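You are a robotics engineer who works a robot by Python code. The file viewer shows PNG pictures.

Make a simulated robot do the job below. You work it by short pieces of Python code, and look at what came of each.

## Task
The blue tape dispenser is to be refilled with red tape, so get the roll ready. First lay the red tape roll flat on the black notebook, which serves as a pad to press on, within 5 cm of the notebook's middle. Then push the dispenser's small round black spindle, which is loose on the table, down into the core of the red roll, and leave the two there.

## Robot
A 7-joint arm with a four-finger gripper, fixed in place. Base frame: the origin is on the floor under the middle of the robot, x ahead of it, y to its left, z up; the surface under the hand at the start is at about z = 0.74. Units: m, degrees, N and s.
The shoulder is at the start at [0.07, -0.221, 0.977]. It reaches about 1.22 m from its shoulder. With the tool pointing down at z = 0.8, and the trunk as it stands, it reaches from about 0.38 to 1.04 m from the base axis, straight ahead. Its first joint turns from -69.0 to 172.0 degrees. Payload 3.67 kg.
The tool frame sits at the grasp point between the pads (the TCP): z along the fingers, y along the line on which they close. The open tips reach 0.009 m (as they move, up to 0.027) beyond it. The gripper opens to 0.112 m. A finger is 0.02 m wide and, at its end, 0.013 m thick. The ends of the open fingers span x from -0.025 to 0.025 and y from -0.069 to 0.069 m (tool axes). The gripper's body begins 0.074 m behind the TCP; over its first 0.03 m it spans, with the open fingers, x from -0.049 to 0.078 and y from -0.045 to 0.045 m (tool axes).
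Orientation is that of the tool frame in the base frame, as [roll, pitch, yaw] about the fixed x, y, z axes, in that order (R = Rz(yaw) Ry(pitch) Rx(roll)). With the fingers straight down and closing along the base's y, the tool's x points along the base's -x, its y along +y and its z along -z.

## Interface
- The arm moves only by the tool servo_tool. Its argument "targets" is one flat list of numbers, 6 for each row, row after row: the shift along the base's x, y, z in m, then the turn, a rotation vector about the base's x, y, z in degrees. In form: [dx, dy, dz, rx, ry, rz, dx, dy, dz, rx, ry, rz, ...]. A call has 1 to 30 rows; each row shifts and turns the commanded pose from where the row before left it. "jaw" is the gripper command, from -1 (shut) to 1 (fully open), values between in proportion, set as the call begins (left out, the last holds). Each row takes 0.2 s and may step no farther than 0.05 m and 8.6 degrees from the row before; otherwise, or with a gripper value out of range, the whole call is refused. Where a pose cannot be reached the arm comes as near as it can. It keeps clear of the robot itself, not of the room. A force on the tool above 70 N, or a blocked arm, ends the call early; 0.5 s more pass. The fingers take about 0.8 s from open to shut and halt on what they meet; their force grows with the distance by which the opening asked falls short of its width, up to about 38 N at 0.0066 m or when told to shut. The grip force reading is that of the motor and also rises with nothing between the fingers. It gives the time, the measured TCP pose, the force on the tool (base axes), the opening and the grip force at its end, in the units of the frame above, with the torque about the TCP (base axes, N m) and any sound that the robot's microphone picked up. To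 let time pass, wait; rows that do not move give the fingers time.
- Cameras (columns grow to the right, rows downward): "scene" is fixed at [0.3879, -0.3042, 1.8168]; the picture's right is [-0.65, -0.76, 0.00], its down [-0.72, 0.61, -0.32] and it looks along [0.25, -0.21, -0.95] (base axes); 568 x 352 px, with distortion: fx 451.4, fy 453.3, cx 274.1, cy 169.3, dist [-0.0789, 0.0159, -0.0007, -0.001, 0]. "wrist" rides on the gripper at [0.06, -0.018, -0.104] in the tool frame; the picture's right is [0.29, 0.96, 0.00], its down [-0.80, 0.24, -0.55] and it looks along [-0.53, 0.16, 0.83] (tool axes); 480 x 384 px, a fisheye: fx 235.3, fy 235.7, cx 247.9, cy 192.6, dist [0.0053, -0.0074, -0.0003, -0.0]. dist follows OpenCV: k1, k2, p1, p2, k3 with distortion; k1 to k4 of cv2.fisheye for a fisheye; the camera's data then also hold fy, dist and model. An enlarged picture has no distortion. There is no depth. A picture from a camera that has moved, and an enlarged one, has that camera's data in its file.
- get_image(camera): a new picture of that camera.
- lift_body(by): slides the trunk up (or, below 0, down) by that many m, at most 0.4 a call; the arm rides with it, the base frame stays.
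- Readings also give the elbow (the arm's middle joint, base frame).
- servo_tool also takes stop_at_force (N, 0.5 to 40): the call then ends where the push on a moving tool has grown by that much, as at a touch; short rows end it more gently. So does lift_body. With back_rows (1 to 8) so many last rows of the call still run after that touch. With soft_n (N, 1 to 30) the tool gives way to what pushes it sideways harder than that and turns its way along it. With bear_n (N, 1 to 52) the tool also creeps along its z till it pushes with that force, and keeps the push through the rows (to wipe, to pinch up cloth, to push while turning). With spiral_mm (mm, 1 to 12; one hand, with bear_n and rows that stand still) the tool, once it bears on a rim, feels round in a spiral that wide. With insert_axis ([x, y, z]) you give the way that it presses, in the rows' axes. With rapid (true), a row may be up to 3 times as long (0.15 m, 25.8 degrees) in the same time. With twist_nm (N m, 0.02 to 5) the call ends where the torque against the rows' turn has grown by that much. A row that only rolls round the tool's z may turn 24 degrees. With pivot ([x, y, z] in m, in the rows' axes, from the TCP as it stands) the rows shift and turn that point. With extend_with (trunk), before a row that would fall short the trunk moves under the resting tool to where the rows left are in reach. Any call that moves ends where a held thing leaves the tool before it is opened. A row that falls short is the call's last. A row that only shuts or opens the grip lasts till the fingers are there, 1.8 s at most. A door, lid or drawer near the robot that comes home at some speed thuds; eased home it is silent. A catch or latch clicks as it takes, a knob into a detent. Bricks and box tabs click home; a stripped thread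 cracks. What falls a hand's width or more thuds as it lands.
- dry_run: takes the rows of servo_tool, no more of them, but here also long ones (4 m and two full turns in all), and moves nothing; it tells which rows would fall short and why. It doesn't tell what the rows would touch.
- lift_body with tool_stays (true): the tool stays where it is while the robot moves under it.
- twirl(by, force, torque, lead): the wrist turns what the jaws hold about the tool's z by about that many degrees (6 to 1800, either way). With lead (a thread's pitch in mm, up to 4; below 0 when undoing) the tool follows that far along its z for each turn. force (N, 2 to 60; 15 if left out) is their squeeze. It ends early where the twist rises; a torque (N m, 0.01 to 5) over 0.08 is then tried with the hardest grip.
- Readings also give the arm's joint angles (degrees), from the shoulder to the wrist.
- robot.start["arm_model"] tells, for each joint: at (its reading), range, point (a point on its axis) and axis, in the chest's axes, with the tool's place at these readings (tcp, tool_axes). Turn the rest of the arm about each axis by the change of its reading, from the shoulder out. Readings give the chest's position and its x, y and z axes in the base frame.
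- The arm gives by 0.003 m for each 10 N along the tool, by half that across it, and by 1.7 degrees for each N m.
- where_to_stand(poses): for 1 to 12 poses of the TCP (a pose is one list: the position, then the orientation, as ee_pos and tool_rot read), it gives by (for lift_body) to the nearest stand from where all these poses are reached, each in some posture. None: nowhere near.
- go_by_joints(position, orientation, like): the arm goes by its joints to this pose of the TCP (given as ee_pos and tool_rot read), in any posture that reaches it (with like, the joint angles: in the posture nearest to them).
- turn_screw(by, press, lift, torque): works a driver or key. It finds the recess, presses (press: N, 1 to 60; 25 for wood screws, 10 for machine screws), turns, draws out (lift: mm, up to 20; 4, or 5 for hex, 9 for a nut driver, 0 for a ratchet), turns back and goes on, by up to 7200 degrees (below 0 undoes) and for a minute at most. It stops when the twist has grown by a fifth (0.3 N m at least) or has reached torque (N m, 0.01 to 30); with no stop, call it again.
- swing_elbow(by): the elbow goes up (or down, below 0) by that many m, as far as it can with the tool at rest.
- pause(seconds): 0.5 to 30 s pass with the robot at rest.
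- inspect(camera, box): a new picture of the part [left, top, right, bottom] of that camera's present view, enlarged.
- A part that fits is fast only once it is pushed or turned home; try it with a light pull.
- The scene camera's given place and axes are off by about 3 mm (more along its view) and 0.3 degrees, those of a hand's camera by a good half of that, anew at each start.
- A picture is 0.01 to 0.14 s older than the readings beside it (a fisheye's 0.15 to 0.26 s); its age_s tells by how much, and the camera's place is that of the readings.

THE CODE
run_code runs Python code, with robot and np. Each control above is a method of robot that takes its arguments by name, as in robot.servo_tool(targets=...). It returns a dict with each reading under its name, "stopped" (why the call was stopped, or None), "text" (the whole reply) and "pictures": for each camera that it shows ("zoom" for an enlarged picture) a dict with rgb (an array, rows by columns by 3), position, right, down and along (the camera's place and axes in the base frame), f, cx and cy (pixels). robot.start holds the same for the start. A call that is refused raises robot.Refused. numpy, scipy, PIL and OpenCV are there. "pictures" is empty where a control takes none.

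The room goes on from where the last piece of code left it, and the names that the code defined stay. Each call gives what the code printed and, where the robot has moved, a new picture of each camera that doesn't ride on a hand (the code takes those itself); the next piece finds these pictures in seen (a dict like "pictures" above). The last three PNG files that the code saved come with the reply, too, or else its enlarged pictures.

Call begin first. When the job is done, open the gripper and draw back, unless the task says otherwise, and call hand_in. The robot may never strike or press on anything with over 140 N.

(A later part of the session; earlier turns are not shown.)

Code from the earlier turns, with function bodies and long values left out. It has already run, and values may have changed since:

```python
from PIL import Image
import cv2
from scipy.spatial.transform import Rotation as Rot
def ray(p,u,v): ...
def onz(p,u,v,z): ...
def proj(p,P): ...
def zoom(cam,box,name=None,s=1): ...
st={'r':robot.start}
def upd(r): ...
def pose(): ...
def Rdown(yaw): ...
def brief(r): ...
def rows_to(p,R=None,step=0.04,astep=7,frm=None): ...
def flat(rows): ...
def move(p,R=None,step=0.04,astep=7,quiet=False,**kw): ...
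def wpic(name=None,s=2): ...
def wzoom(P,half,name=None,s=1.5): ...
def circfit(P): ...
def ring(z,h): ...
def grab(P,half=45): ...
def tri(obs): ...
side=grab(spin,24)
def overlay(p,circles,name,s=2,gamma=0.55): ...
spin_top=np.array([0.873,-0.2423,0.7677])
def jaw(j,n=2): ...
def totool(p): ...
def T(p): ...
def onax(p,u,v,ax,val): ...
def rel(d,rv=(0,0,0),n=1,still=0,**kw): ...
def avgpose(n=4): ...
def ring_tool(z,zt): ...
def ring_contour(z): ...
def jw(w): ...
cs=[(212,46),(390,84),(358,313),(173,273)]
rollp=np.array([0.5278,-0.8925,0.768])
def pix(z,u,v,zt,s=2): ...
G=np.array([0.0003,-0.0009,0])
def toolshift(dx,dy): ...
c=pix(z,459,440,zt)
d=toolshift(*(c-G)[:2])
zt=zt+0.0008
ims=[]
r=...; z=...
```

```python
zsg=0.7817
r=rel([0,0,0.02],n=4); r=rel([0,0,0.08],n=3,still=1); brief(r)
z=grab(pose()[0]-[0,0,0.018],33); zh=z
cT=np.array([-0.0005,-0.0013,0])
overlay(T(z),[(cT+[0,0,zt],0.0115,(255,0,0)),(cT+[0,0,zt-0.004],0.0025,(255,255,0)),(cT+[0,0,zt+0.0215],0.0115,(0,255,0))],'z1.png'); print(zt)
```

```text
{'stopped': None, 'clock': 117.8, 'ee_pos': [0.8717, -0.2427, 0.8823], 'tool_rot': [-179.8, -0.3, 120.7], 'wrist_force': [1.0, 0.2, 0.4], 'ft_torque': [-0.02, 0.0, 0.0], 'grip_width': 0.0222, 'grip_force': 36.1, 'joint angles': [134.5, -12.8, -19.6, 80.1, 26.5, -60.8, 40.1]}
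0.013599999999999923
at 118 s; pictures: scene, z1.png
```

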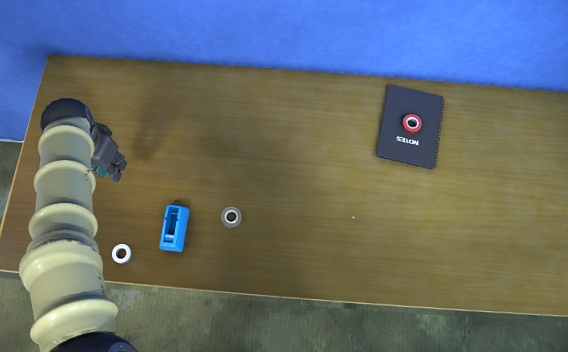

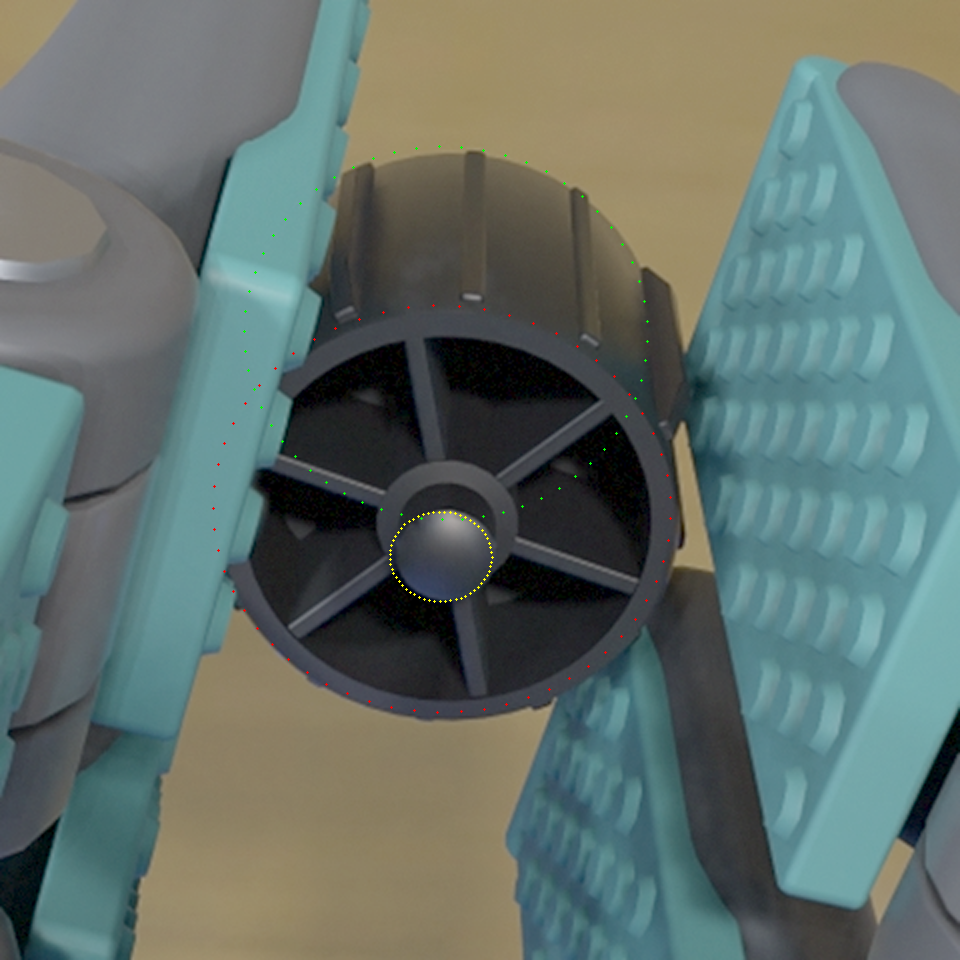

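```python
move([0.76,-0.55,0.885],Rdown(-59),quiet=True)
move([0.5275,-0.8928,0.885],Rdown(-59),quiet=True)
upd(robot.pause(seconds=0.5))
r=move([0.5275,-0.8928,0.835],Rdown(-59),step=0.02)
z=grab(rollp+[0,0,0.015],50); brief(st['r'])
S=np.array([-0.0007,-0.0011,0])
h=pose()[0][2]-0.7685
overlay(T(z),[(S+[0,0,h],0.0153,(0,255,0)),(S+[0,0,h],0.0127,(255,255,0))],'z1.png',gamma=0.8)
```

```text
{'stopped': None, 'clock': 126.5, 'ee_pos': [0.5257, -0.8968, 0.8322], 'tool_rot': [-180.0, 0.0, 120.8], 'wrist_force': [-0.6, 0.1, 0.3], 'ft_torque': [0.01, 0.02, 0.0], 'grip_width': 0.0222, 'grip_force': 36.4, 'joint angles': [146.2, 34.8, -47.8, 79.3, 6.6, -54.1, -1.1]}
{'stopped': None, 'clock': 127.0, 'ee_pos': [0.526, -0.8962, 0.8336], 'tool_rot': [-179.9, 0.0, 120.8], 'wrist_force': [-0.8, 0.0, -0.4], 'ft_torque': [0.0, 0.05, -0.02], 'grip_width': 0.0222, 'grip_force': 36.8, 'joint angles': [146.2, 34.8, -47.9, 79.4, 6.6, -54.0, -1.0]}
at 127 s; pictures: scene, z1.png
```

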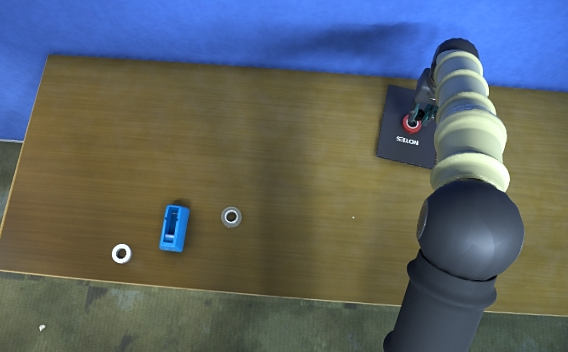

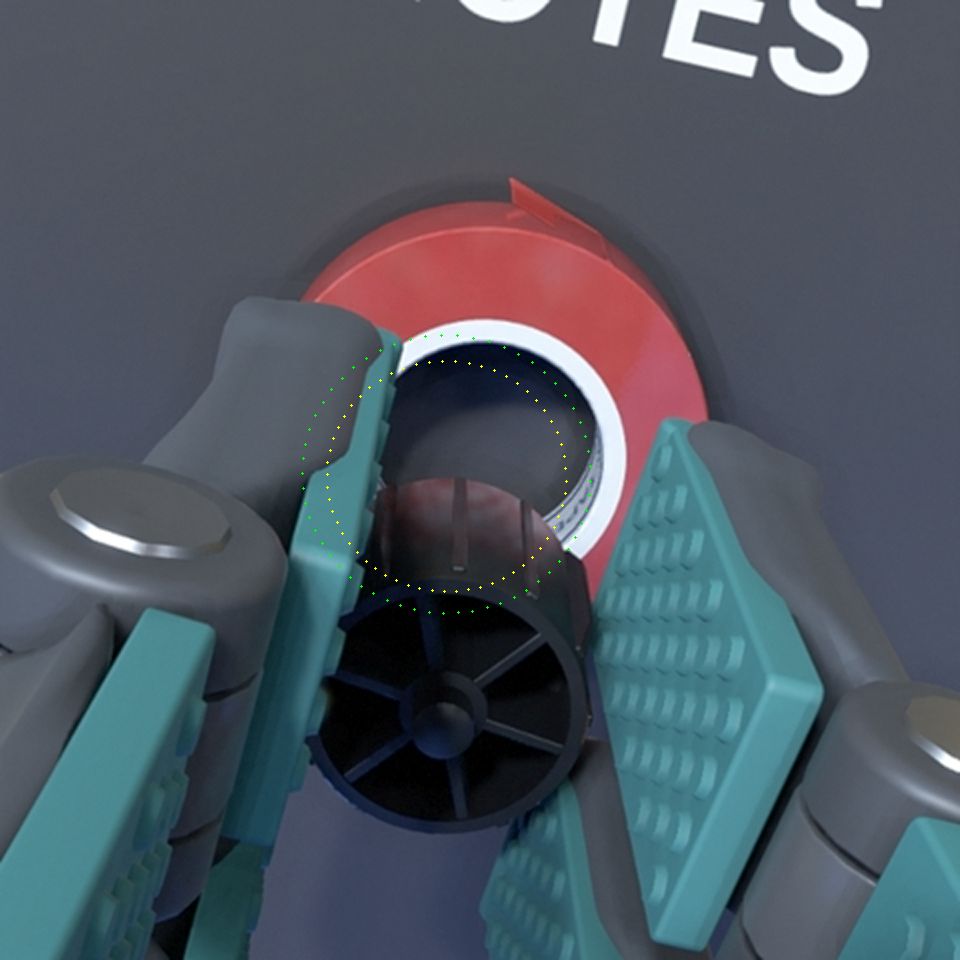

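```python
from scipy.optimize import least_squares
def arc(z,h,R0=0.01525):
    rgb=z['rgb'].astype(float)
    redm=((rgb[...,0]>1.5*rgb[...,1])&(rgb[...,0]>70)).astype(np.uint8)
    wh=((rgb[...,1]>130)&(rgb[...,2]>130)&(rgb[...,0]>120)).astype(np.uint8)
    K3=np.ones((3,3),np.uint8)
    redm=cv2.morphologyEx(redm,cv2.MORPH_OPEN,np.ones((5,5),np.uint8))
    e=(cv2.dilate(redm,K3)&cv2.dilate(wh,K3))>0
    vs,us=np.nonzero(e); q=T(z)
    P=np.array([onz(q,u,v,h) for u,v in zip(us,vs)])[:,:2]
    f=least_squares(lambda c:np.linalg.norm(P-c,axis=1)-R0,[0,0],loss='cauchy',f_scale=0.0002)
    inl=np.abs(f.fun)<0.0005
    return f.x,circfit(P[inl]),inl.sum(),len(P)
a=arc(z,h);print(a)
d=toolshift(*(a[0]-S[:2])); print(d)
r=rel(d+[0,0,-0.021],n=4,still=2); brief(r)
z=grab(rollp+[0,0,0.012],50); brief(st['r'])
h=pose()[0][2]-0.7685
print(h,arc(z,h))
overlay(T(z),[(S+[0,0,h],0.0153,(0,255,0)),(S+[0,0,h],0.0127,(255,255,0))],'z1.png',gamma=0.8)
```

```text
(array([0.00194931, 0.00210003]), (array([0.00203153, 0.00214537]), np.float64(0.01517475181181165), np.float64(0.00014040011920040258)), np.int64(449), 449)
[0.00139213 0.00391421 0.        ]
{'stopped': None, 'clock': 128.9, 'ee_pos': [0.5278, -0.8898, 0.8124], 'tool_rot': [-179.9, 0.0, 120.8], 'wrist_force': [-0.1, 0.8, 0.3], 'ft_torque': [-0.03, -0.02, 0.04], 'grip_width': 0.0222, 'grip_force': 36.4, 'joint angles': [145.2, 35.2, -46.9, 80.4, 6.8, -52.1, -0.9]}
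{'stopped': None, 'clock': 129.4, 'ee_pos': [0.5278, -0.8899, 0.8122], 'tool_rot': [-179.9, 0.0, 120.8], 'wrist_force': [0.6, 0.1, 0.2], 'ft_torque': [0.03, 0.02, -0.01], 'grip_width': 0.0222, 'grip_force': 36.4, 'joint angles': [145.2, 35.2, -46.9, 80.4, 6.8, -52.1, -0.9]}
0.04370000000000007 (array([-0.00164309, -0.00240879]), (array([-0.00133238, -0.00228869]), np.float64(0.01495403600523259), np.float64(0.00010497664744410812)), np.int64(284), 284)
at 129 s; pictures: scene, z1.png
```

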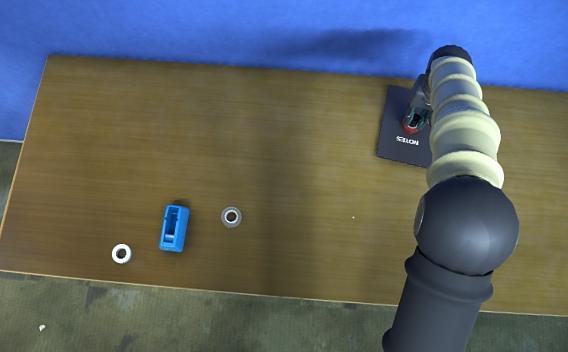

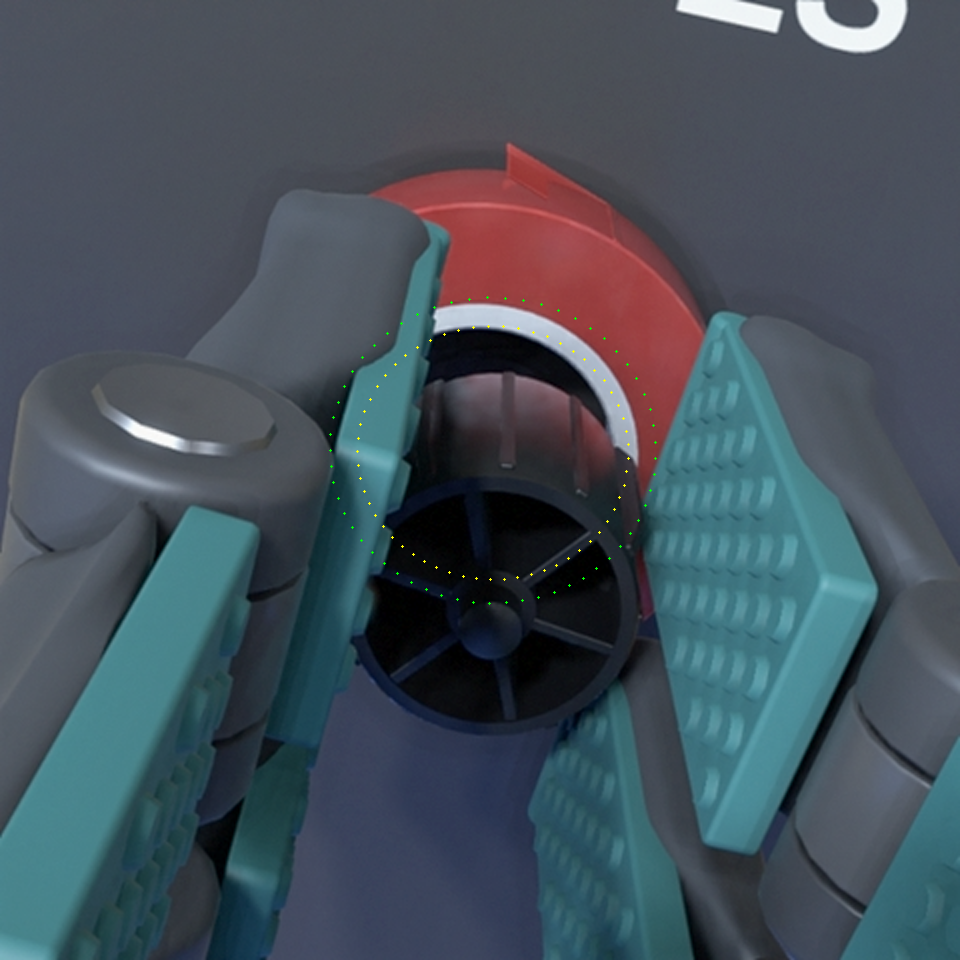

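```python
a=arc(z,h); d=toolshift(*(a[0]-S[:2]))*0.8; print(d)
r=rel(d+[0,0,-0.006],n=3,still=3); brief(r)
z=grab(rollp+[0,0,0.008],42); brief(st['r'])
h=pose()[0][2]-0.7685
print(h,arc(z,h),arc(z,0.0377))
overlay(T(z),[(S+[0,0,h],0.0153,(0,255,0)),(S+[0,0,h],0.0127,(255,255,0))],'z1.png',gamma=0.7)
```

```text
[-0.00051304 -0.00118418  0.        ]
{'stopped': None, 'clock': 130.6, 'ee_pos': [0.5269, -0.8911, 0.8065], 'tool_rot': [-179.9, 0.0, 120.8], 'wrist_force': [-0.3, 0.3, -0.8], 'ft_torque': [-0.02, 0.0, -0.01], 'grip_width': 0.0222, 'grip_force': 36.3, 'joint angles': [144.9, 35.6, -46.8, 80.4, 6.7, -51.7, -1.0]}
{'stopped': None, 'clock': 131.1, 'ee_pos': [0.5264, -0.8912, 0.8064], 'tool_rot': [-179.9, 0.0, 120.8], 'wrist_force': [0.5, 0.3, 1.0], 'ft_torque': [-0.03, 0.04, -0.01], 'grip_width': 0.0222, 'grip_force': 36.4, 'joint angles': [144.9, 35.6, -46.8, 80.4, 6.7, -51.7, -1.0]}
0.037900000000000045 (array([-0.00113711, -0.00058602]), (array([-0.00065679, -0.00045816]), np.float64(0.014791373625795145), np.float64(8.368022835090177e-05)), np.int64(269), 269) (array([-0.00107321, -0.00061648]), (array([-0.00057142, -0.00048242]), np.float64(0.014770555365941797), np.float64(8.3562451815573e-05)), np.int64(269), 269)
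at 131 s; pictures: scene, z1.png
```

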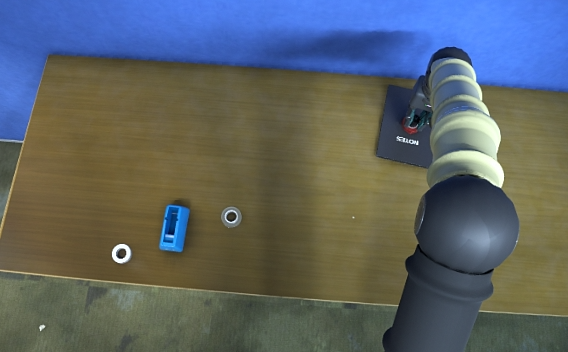

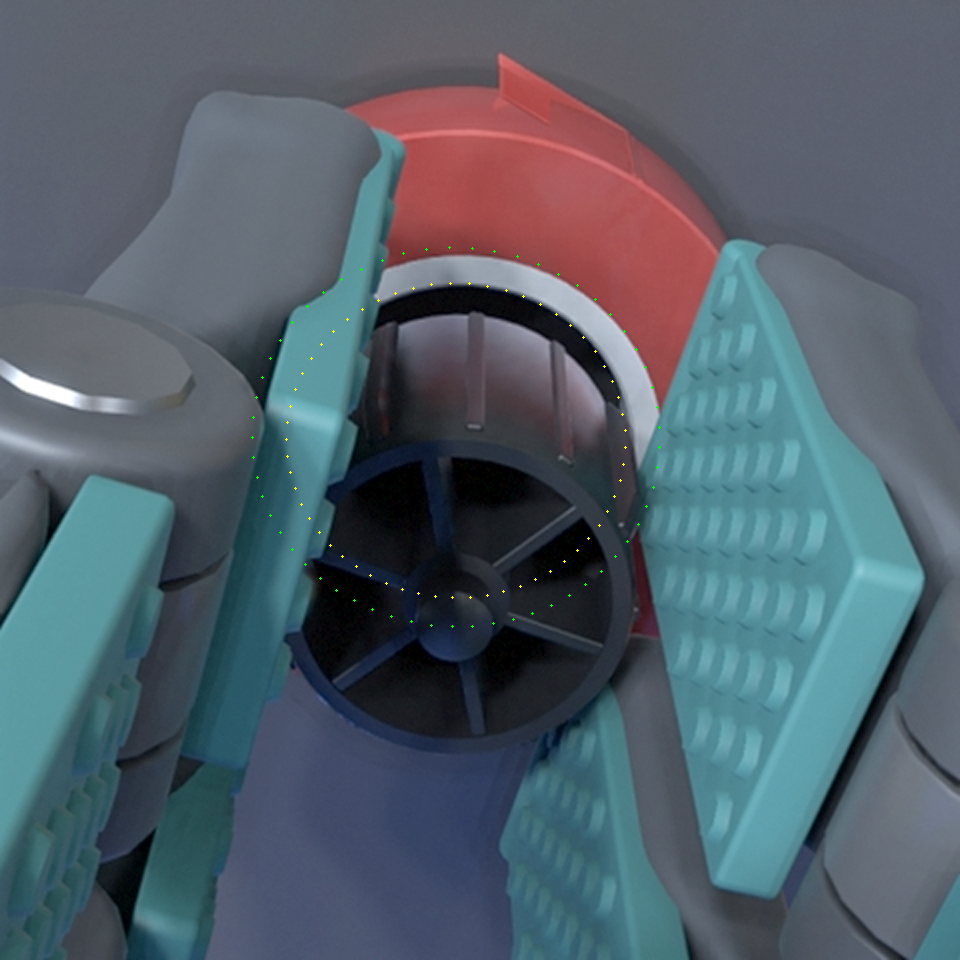

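```python
d=toolshift(-0.0002,0.0003)
log=[]
for i in range(11):
    r=rel((d if i==0 else np.zeros(3))+[0,0,-0.001],n=1,still=3); print(i,r['stopped'],r['ee_pos'],r['wrist_force'],r['ft_torque'],r['grip_width'])
    if r['wrist_force'][2]>5: break
z=grab(rollp+[0,0,0.006],42); brief(st['r'])
h=pose()[0][2]-0.7685
print(h,arc(z,h))
overlay(T(z),[(S+[0,0,zt],0.0115,(255,0,0)),(S+[0,0,h],0.0153,(0,255,0))],'z1.png',gamma=0.7)
```

```text
0 None [0.5284, -0.8919, 0.8046] [0.6, -0.3, -0.2] [0.01, 0.01, 0.0] 0.0222
1 None [0.5284, -0.8909, 0.8048] [-0.2, -0.3, 0.1] [-0.02, 0.0, 0.01] 0.0222
2 None [0.5275, -0.8912, 0.8029] [-0.1, 0.4, -0.9] [0.02, 0.01, -0.01] 0.0222
3 None [0.5269, -0.8912, 0.8016] [-0.6, 0.0, -0.1] [0.01, 0.02, 0.03] 0.0222
4 None [0.5274, -0.8919, 0.8029] [-0.4, -0.1, 0.5] [0.0, 0.01, -0.02] 0.0222
5 None [0.5267, -0.8915, 0.8015] [0.1, -0.6, 0.0] [-0.01, 0.0, -0.01] 0.0222
6 None [0.5277, -0.8915, 0.8003] [0.2, 0.0, 0.0] [0.02, 0.01, -0.04] 0.0222
7 None [0.5287, -0.8917, 0.7981] [-0.4, -0.6, 0.0] [0.01, -0.01, 0.02] 0.0222
8 None [0.5276, -0.8925, 0.798] [0.6, 0.1, 1.3] [-0.04, -0.03, -0.01] 0.0222
9 None [0.5278, -0.891, 0.7962] [0.1, -0.2, 1.6] [-0.01, 0.0, 0.01] 0.0222
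10 None [0.528, -0.891, 0.7963] [0.8, -0.9, -0.3] [0.03, 0.01, -0.01] 0.0222
{'stopped': None, 'clock': 141.8, 'ee_pos': [0.528, -0.891, 0.7963], 'tool_rot': [-179.9, 0.0, 120.8], 'wrist_force': [-0.7, -0.3, -0.2], 'ft_torque': [0.01, 0.0, -0.04], 'grip_width': 0.0222, 'grip_force': 36.4, 'joint angles': [144.1, 36.1, -46.3, 80.3, 6.8, -51.0, -1.0]}
0.027800000000000047 (array([-0.00057752, -0.00094604]), (array([ 0.00011074, -0.00076607]), np.float64(0.01457026359271832), np.float64(7.059957396247034e-05)), np.int64(195), 195)
at 142 s; pictures: scene, z1.png
```

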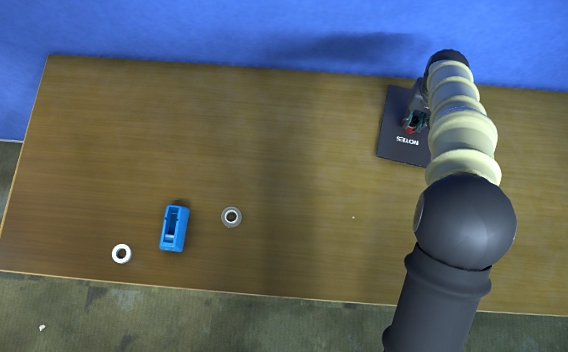

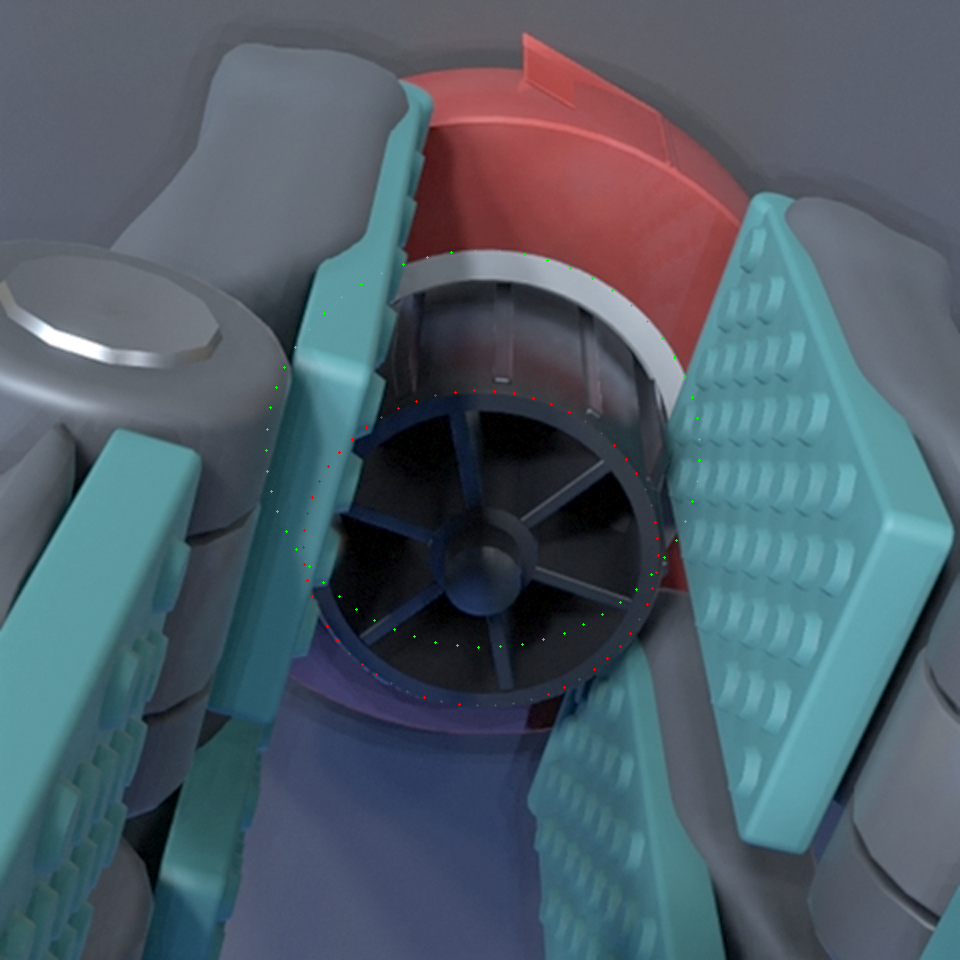

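```python
for i in range(12):
    r=rel([0,0,-0.0005],n=1,still=4); print(i,r['stopped'],r['ee_pos'],r['wrist_force'],r['ft_torque'],r['grip_width'], [l for l in r['text'].split('\n') if 'sound' in l or 'click' in l])
    if r['wrist_force'][2]>10: break
z=grab(rollp+[0,0,0.006],42); brief(st['r'])
h=pose()[0][2]-0.7685
print(h,arc(z,h))
overlay(T(z),[(S+[0,0,zt],0.0115,(255,0,0)),(S+[0,0,h],0.0153,(0,255,0))],'z1.png',gamma=0.7)
```

```text
0 None [0.5263, -0.8916, 0.795] [0.8, 1.1, 0.1] [0.01, 0.01, -0.01] 0.0222 []
1 None [0.5262, -0.8916, 0.7948] [0.2, 0.4, 1.2] [0.04, -0.02, 0.02] 0.0222 []
2 None [0.5289, -0.8927, 0.7946] [0.0, -0.3, 0.2] [-0.01, 0.0, 0.0] 0.0222 []
3 None [0.5276, -0.8924, 0.7949] [0.4, -1.4, 0.5] [0.01, -0.01, -0.01] 0.0222 []
4 None [0.5276, -0.8924, 0.7949] [-0.8, 1.1, 1.1] [-0.03, 0.01, 0.01] 0.0222 []
5 None [0.5274, -0.8911, 0.7934] [-0.2, -0.9, 2.8] [0.0, 0.04, 0.0] 0.0222 []
6 None [0.5275, -0.8913, 0.7934] [-0.5, 1.2, 4.0] [0.03, 0.04, 0.01] 0.0222 []
7 None [0.5276, -0.8914, 0.7934] [-0.7, 0.8, 4.5] [0.03, 0.01, -0.02] 0.0222 []
8 None [0.5277, -0.8915, 0.7934] [-0.8, 0.7, 5.5] [0.07, 0.05, -0.01] 0.0222 []
9 None [0.5276, -0.8914, 0.7933] [-0.5, -0.5, 7.5] [-0.03, -0.01, 0.04] 0.0222 []
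10 None [0.5276, -0.8912, 0.7933] [-0.3, -0.9, 10.6] [-0.05, -0.04, 0.01] 0.0222 []
{'stopped': None, 'clock': 154.4, 'ee_pos': [0.5277, -0.8912, 0.7933], 'tool_rot': [-180.0, 0.3, 121.0], 'wrist_force': [0.2, -1.3, 10.3], 'ft_torque': [-0.05, 0.04, -0.01], 'grip_width': 0.0222, 'grip_force': 35.9, 'joint angles': [144.0, 36.2, -46.2, 80.4, 6.8, -50.6, -1.0]}
0.024800000000000044 (array([-0.00022721, -0.00119562]), (array([ 0.00053059, -0.00100812]), np.float64(0.01450279795601219), np.float64(7.021699103369911e-05)), np.int64(200), 200)
at 154 s; pictures: scene, z1.png
```

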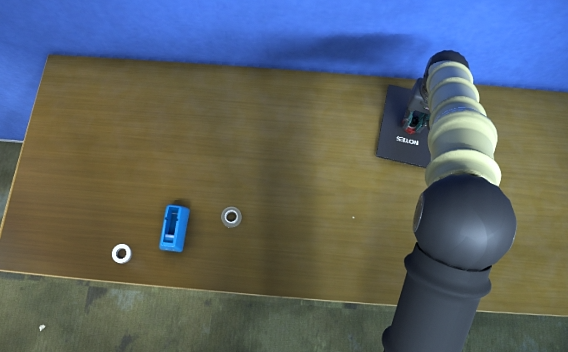

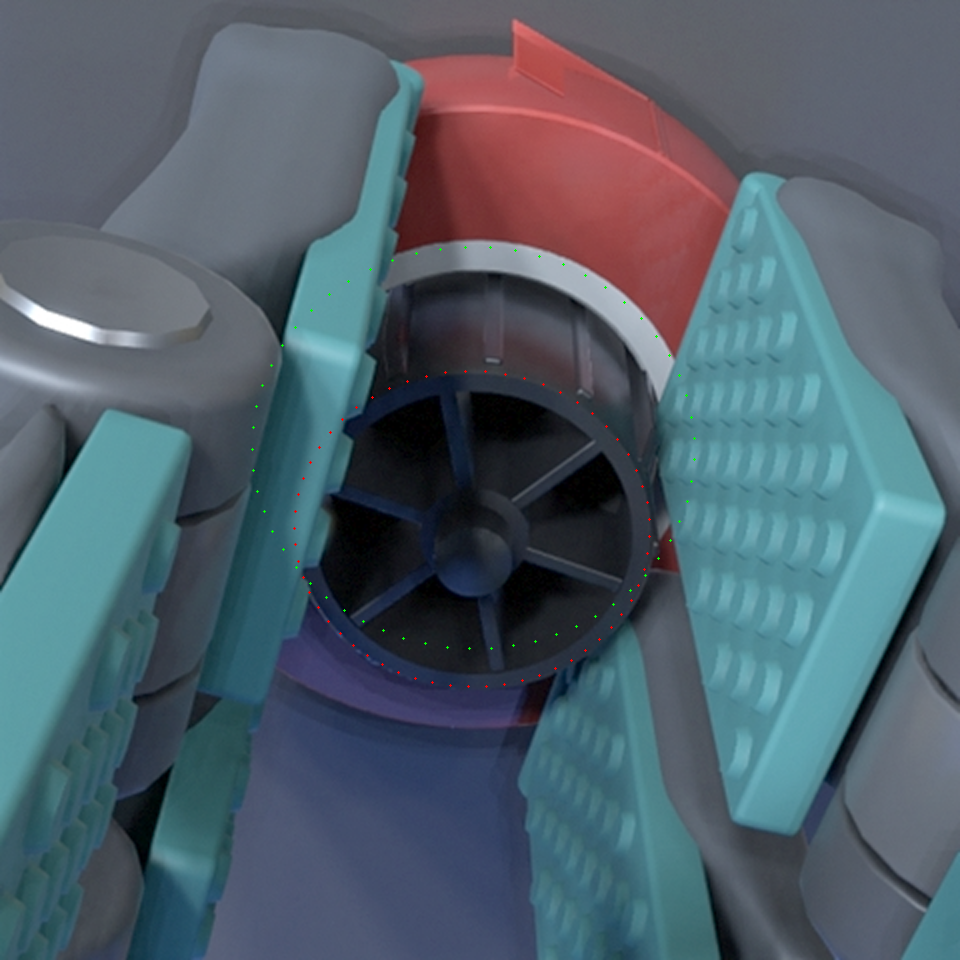

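```python
r=rel([0,0,0.002],n=2,still=3); brief(r)
zb=grab(rollp+[0,0,0.006],42)
r=jaw(jw(0.027),5); brief(r)
za=grab(rollp+[0,0,0.006],42)
r=jaw(jw(0.045),4); brief(r)
zc=grab(rollp+[0,0,0.006],42)
r=rel([0,0,0.03],n=4,still=1); brief(r)
zd=grab(rollp+[0,0,0.006],42)
ims=[overlay(T(q),[(S+[0,0,zt],0.0115,(255,0,0))] if q is not zd else [],None,s=1,gamma=0.7) for q in (zb,za,zc,zd)]
Image.fromarray(np.vstack([np.hstack(ims[:2]),np.hstack(ims[2:])])).save('z1.png')
```

```text
{'stopped': None, 'clock': 155.5, 'ee_pos': [0.5278, -0.8907, 0.7934], 'tool_rot': [-180.0, 0.2, 120.8], 'wrist_force': [-0.5, -0.5, 6.2], 'ft_torque': [-0.09, 0.05, -0.01], 'grip_width': 0.0222, 'grip_force': 36.6, 'joint angles': [144.0, 36.1, -46.2, 80.5, 6.8, -50.6, -1.0]}
{'stopped': None, 'clock': 158.2, 'ee_pos': [0.5277, -0.8911, 0.7935], 'tool_rot': [180.0, -0.1, 120.9], 'wrist_force': [0.1, -1.3, 0.3], 'ft_torque': [0.02, 0.0, -0.01], 'grip_width': 0.0273, 'grip_force': 0.0, 'joint angles': [144.1, 36.2, -46.3, 80.4, 6.8, -50.9, -1.0]}
{'stopped': None, 'clock': 159.9, 'ee_pos': [0.5277, -0.8912, 0.7936], 'tool_rot': [180.0, -0.1, 120.9], 'wrist_force': [-0.3, 0.2, -0.5], 'ft_torque': [-0.04, 0.03, -0.02], 'grip_width': 0.0453, 'grip_force': 0.0, 'joint angles': [144.1, 36.2, -46.3, 80.3, 6.8, -51.0, -1.0]}
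{'stopped': None, 'clock': 161.7, 'ee_pos': [0.5274, -0.8915, 0.8211], 'tool_rot': [180.0, -0.1, 120.9], 'wrist_force': [0.5, 0.2, 0.2], 'ft_torque': [-0.02, 0.03, 0.0], 'grip_width': 0.0453, 'grip_force': 0.0, 'joint angles': [145.6, 35.0, -47.2, 79.9, 6.6, -53.1, -0.9]}
at 162 s; pictures: scene, z1.png
```

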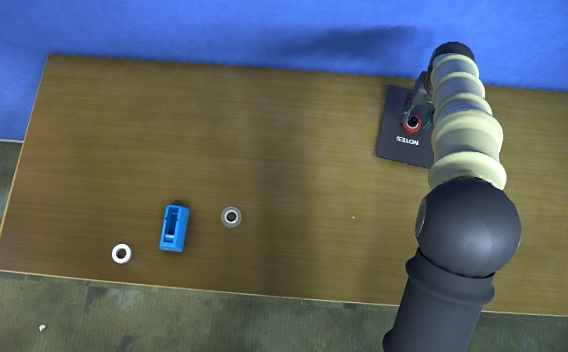

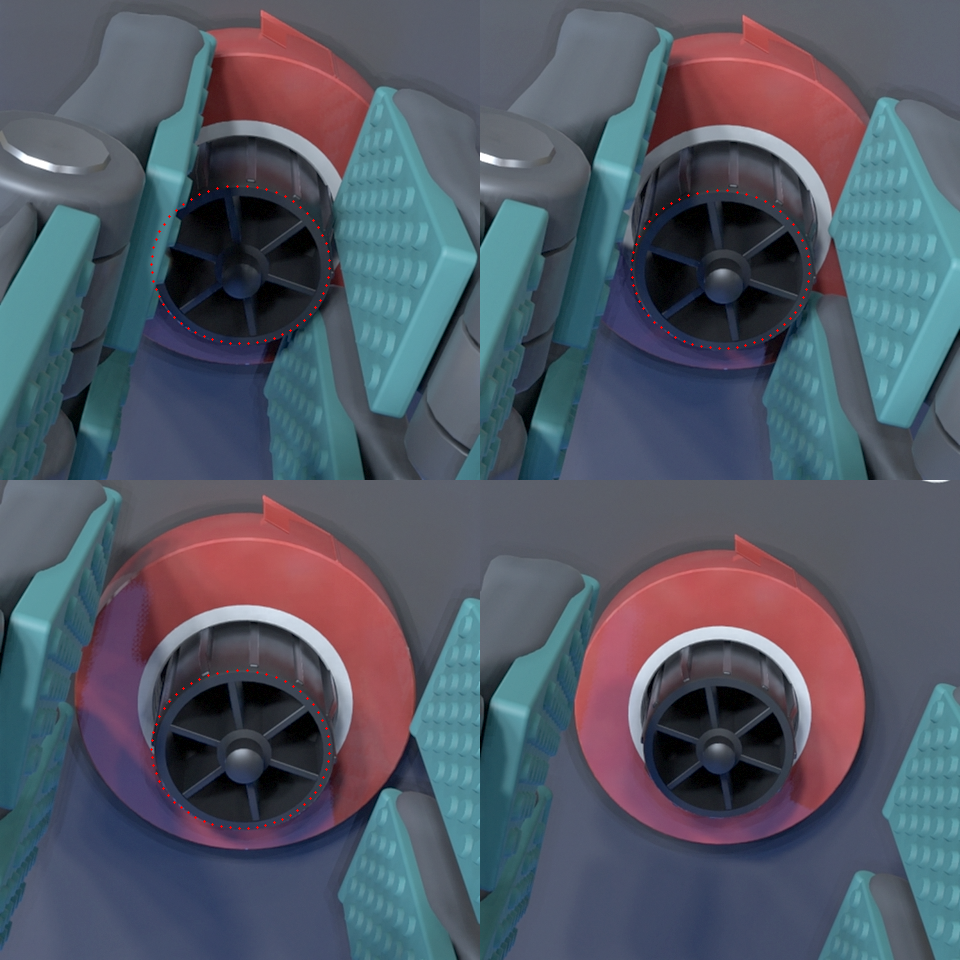

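```python
rollp=np.array([0.5276,-0.8918,0.7675])
dirv=np.array([np.cos(np.radians(-59)),np.sin(np.radians(-59)),0])
def Rtilt(a): return Rot.from_rotvec(Rot.from_euler('z',-59,degrees=True).apply([0,-1,0])*a,degrees=True)*Rdown(-59)
move([0.5275,-0.8915,0.86],quiet=True)
tp=rollp-0.075*dirv; tp[2]=0.86
print(robot.dry_run(targets=flat(rows_to(tp,Rtilt(40))))['text'])
move(tp,Rtilt(40),jaw=0.6)
tp[2]=0.822
move(tp,Rtilt(40),step=0.02,stop_at_force=6)
s2=grab(rollp+[0,0,0.003],36); wpic('w.png')
overlay(s2,[],'z1.png',gamma=0.7)
```

```text
every row is in reach
{'stopped': None, 'clock': 165.8, 'ee_pos': [0.4886, -0.8271, 0.8609], 'tool_rot': [179.9, 40.1, 120.8], 'wrist_force': [0.3, 0.3, 0.0], 'ft_torque': [-0.02, 0.0, 0.01], 'grip_width': 0.0891, 'grip_force': 0.1, 'joint angles': [159.3, 23.0, -51.2, 115.6, 7.6, 6.2, -2.5]}
{'stopped': None, 'clock': 167.9, 'ee_pos': [0.4879, -0.8269, 0.8224], 'tool_rot': [179.9, 40.1, 120.8], 'wrist_force': [-0.5, 0.2, -0.3], 'ft_torque': [0.0, -0.02, -0.01], 'grip_width': 0.0891, 'grip_force': 0.1, 'joint angles': [157.0, 25.8, -49.7, 116.1, 7.5, 10.2, -2.3]}
at 168 s; pictures: scene, w.png, z1.png
```

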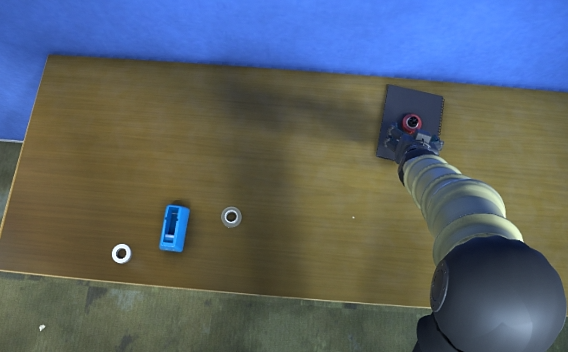

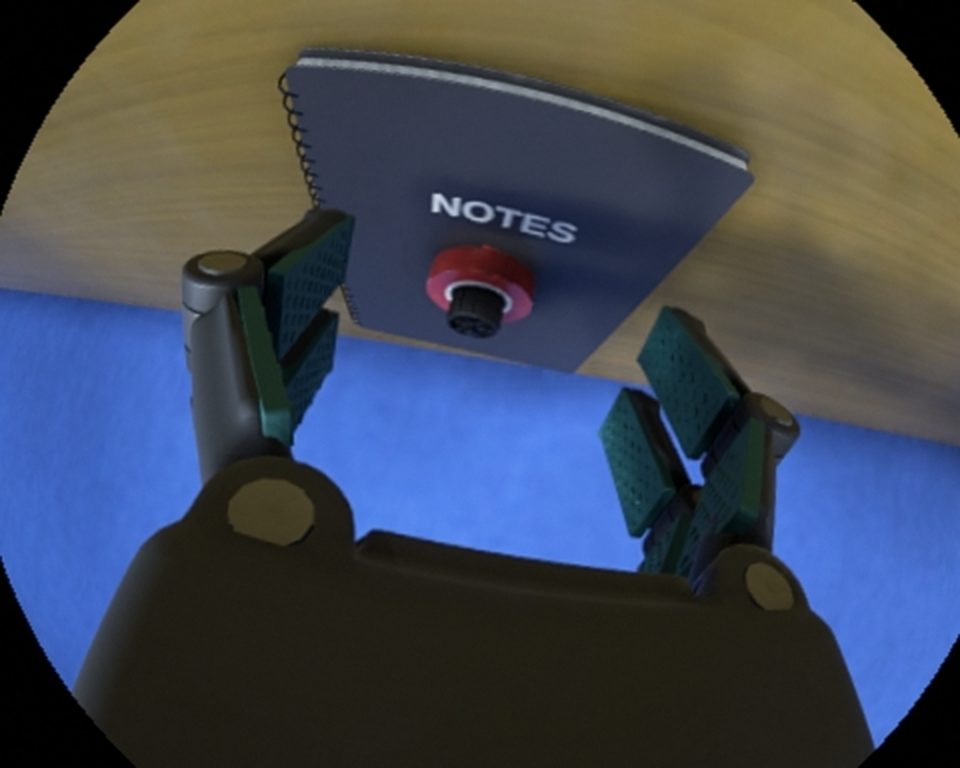

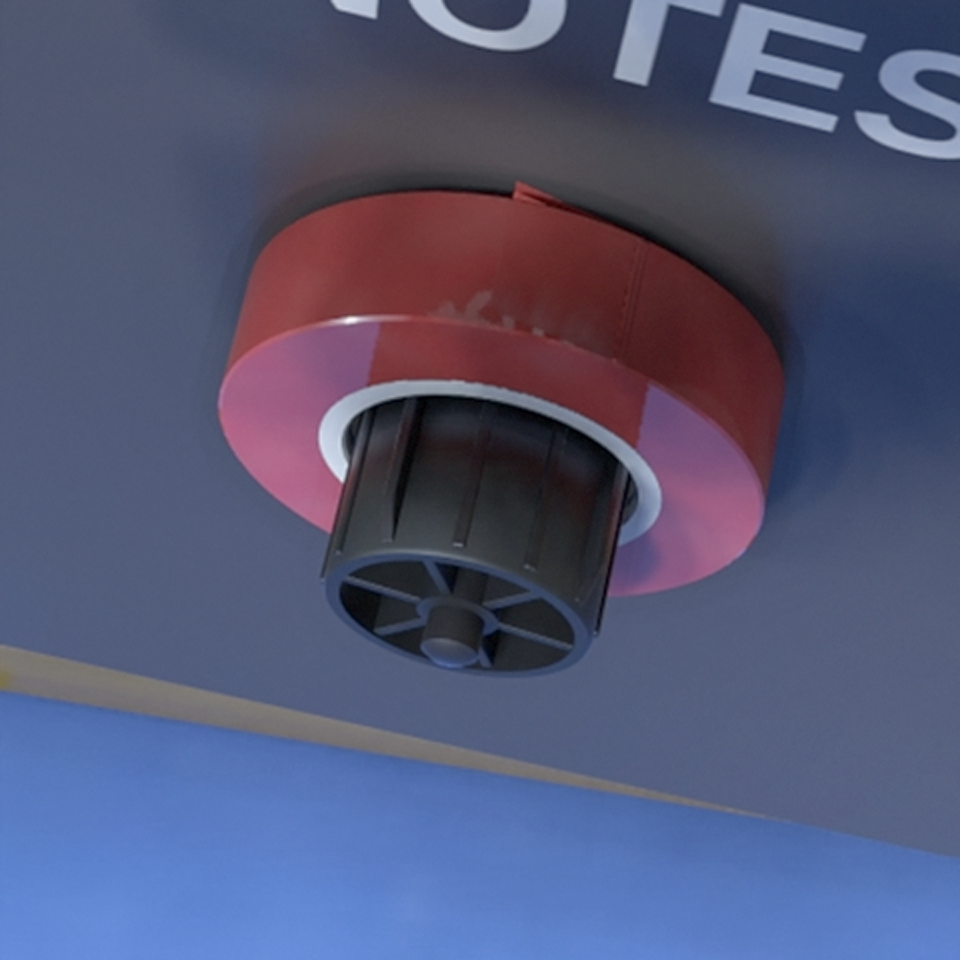

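```python
def P2(p,pts,z_): return np.array([onz(p,(u+.5)/2-.5,(v+.5)/2-.5,z_) for u,v in pts])
outer=[(220,403),(240,362),(290,331),(355,318),(450,320),(550,340),(650,384),(720,437),(764,505),(748,550),(700,583),(630,596),(325,528),(260,478),(228,435)]
bottom=[(250,270),(290,224),(350,198),(430,191),(500,196),(640,240),(720,287),(770,343)]
top=[(326,588),(345,560),(400,549),(460,553),(530,574),(580,607),(597,640),(575,668),(520,677),(450,670),(380,645),(340,616)]
z0=0.7675
c0,r0,e0=circfit(P2(s2,outer,z0)); print(c0,r0,e0)
for name,pts in (('bottom',bottom),('top',top)):
    f=least_squares(lambda x:np.linalg.norm(P2(s2,pts,x[0])[:,:2]-c0,axis=1)-(r0 if name=='bottom' else x[1]),[0.76 if name=='bottom' else 0.78,0.0115]); print(name,f.x-[z0,0],np.std(f.fun))
    if name=='top': ft=f.x
    else: fb=f.x
overlay(s2,[([*c0,z0],r0,(0,255,0)),([*c0,fb[0]],r0,(0,255,255)),([*c0,ft[0]],ft[1],(255,255,0))],'z1.png',gamma=0.7)
# spindle on table, for comparison
top0=[(253,620),(275,580),(330,564),(400,563),(480,577),(560,606),(620,650),(636,695),(600,735),(520,752),(420,741),(330,706),(275,665)]
bot0=[(345,285),(390,256),(450,246),(520,255),(600,285),(660,325),(690,370)]
c1,r1,e1=circfit(P2(side,top0,0.7677)); print(c1,r1,e1)
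f=least_squares(lambda x:np.linalg.norm(P2(side,bot0,x[0])[:,:2]-c1,axis=1)-r1,[0.746]);print(0.7677-f.x)
```

```text
[ 0.5268627  -0.89122302] 0.023898352850844115 0.00029300624054796887
bottom [-0.01159697  0.0115    ] 0.0002703726178327939
top [0.01391877 0.01206431] 0.00023261877316570835
[ 0.8727344  -0.24197304] 0.011702934266841722 0.00018371102553445287
[0.02162264]
at 168 s; pictures: z1.png
```

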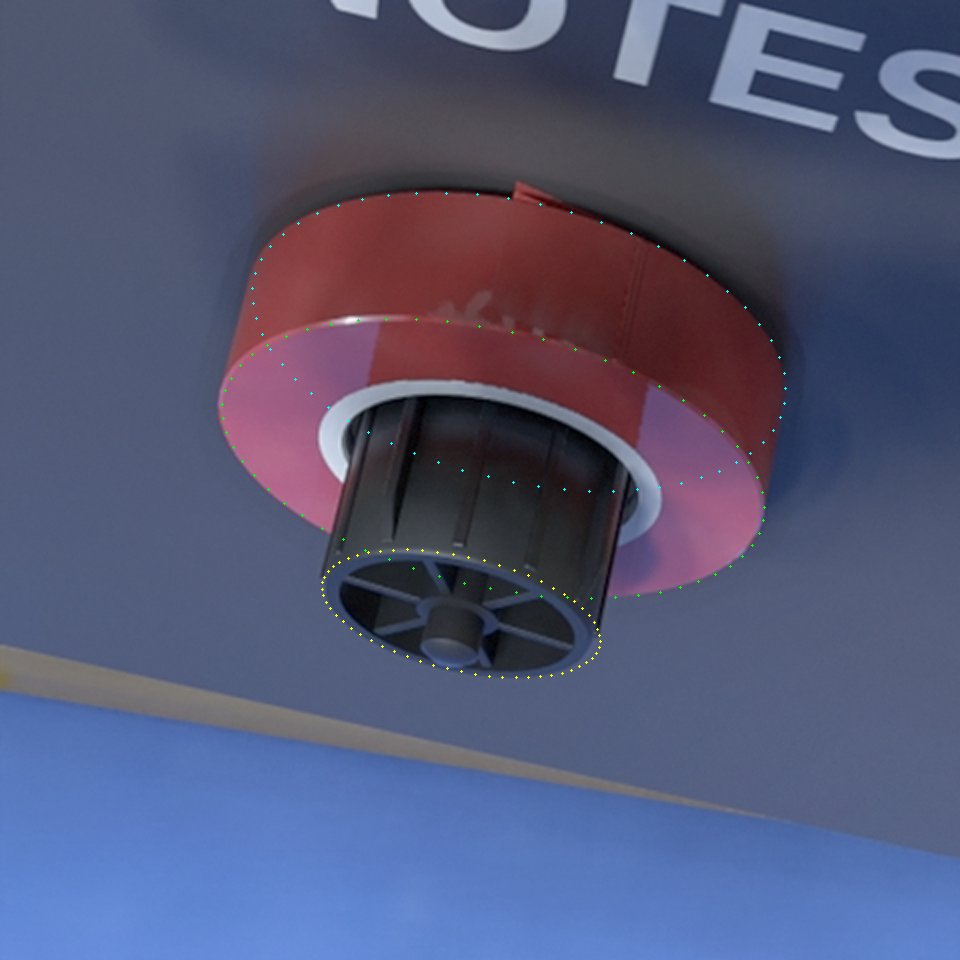

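```python
move([tp[0],tp[1],0.92],Rtilt(40),quiet=True,jaw=1.0)
move([0.58,-0.70,1.0],Rdown(-30),quiet=True)
r=move([0.6745,-0.566,1.0353],Rdown(0))
upd(robot.pause(seconds=2))
nz=zoom('scene',[350,70,470,180],'z1.png',1.6)
rgb=nz['rgb'].astype(float)
m=(rgb[...,0]>1.6*rgb[...,1])&(rgb[...,0]>80)
vs,us=np.nonzero(m); cr=onz(nz,(us.min()+us.max())/2,(vs.min()+vs.max())/2,0.762)
nbc=np.array([onz(nz,u,v,0.755) for u,v in cs]).mean(0)
print('roll',cr,'notebook middle',nbc,'dist',np.linalg.norm((cr-nbc)[:2]))
zoom('scene',[90,120,270,280],'z2.png',1.4)
zoom('scene',[385,105,441,141],'z3.png',1.5)
```

```text
{'stopped': None, 'clock': 173.3, 'ee_pos': [0.6761, -0.566, 1.0357], 'tool_rot': [179.9, -0.1, -179.9], 'wrist_force': [0.1, -1.1, 0.1], 'ft_torque': [0.02, 0.05, -0.02], 'grip_width': 0.1123, 'grip_force': 0.1, 'joint angles': [159.4, 14.3, -24.7, 91.4, -4.1, -64.1, -26.4]}
roll [ 0.52537252 -0.89040765  0.762     ] notebook middle [ 0.52743591 -0.88997822  0.755     ] dist 0.0021076014954404545
at 175 s; pictures: scene, z1.png, z2.png, z3.png
```

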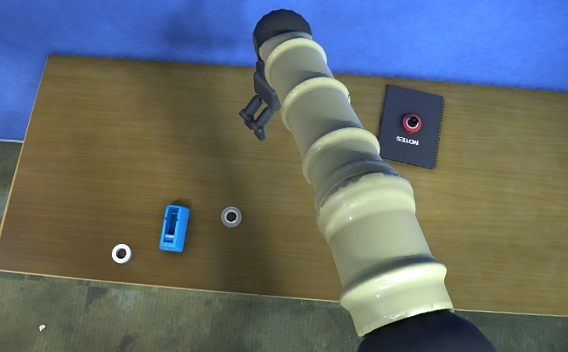

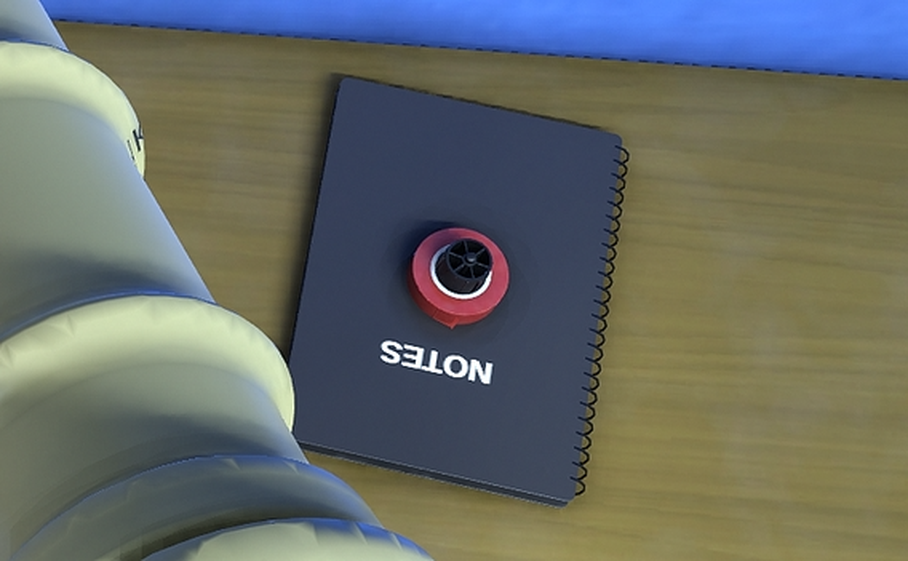

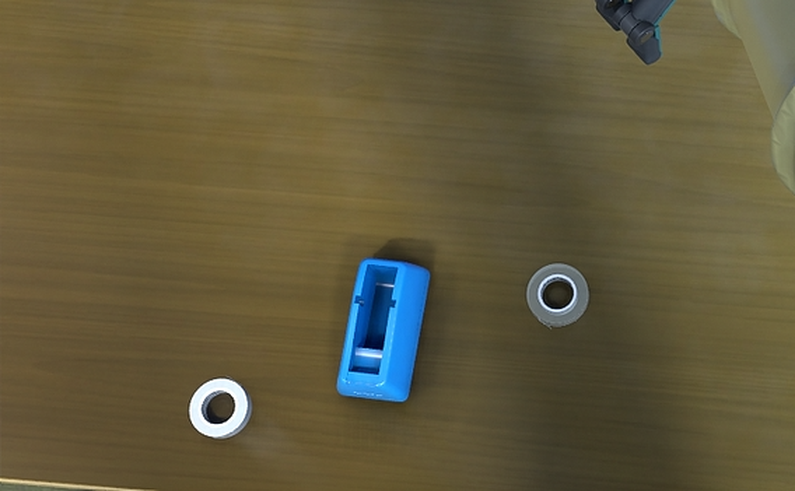

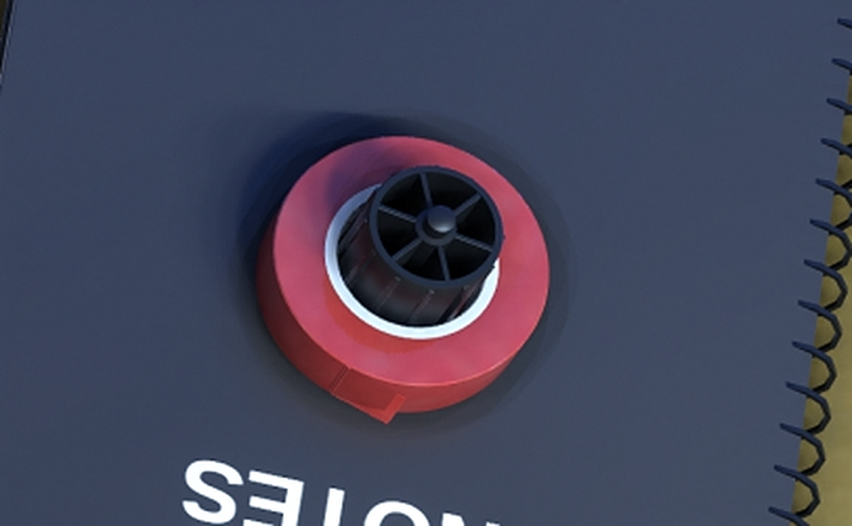

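Request:
hand_in()

```text
Handed in.
```

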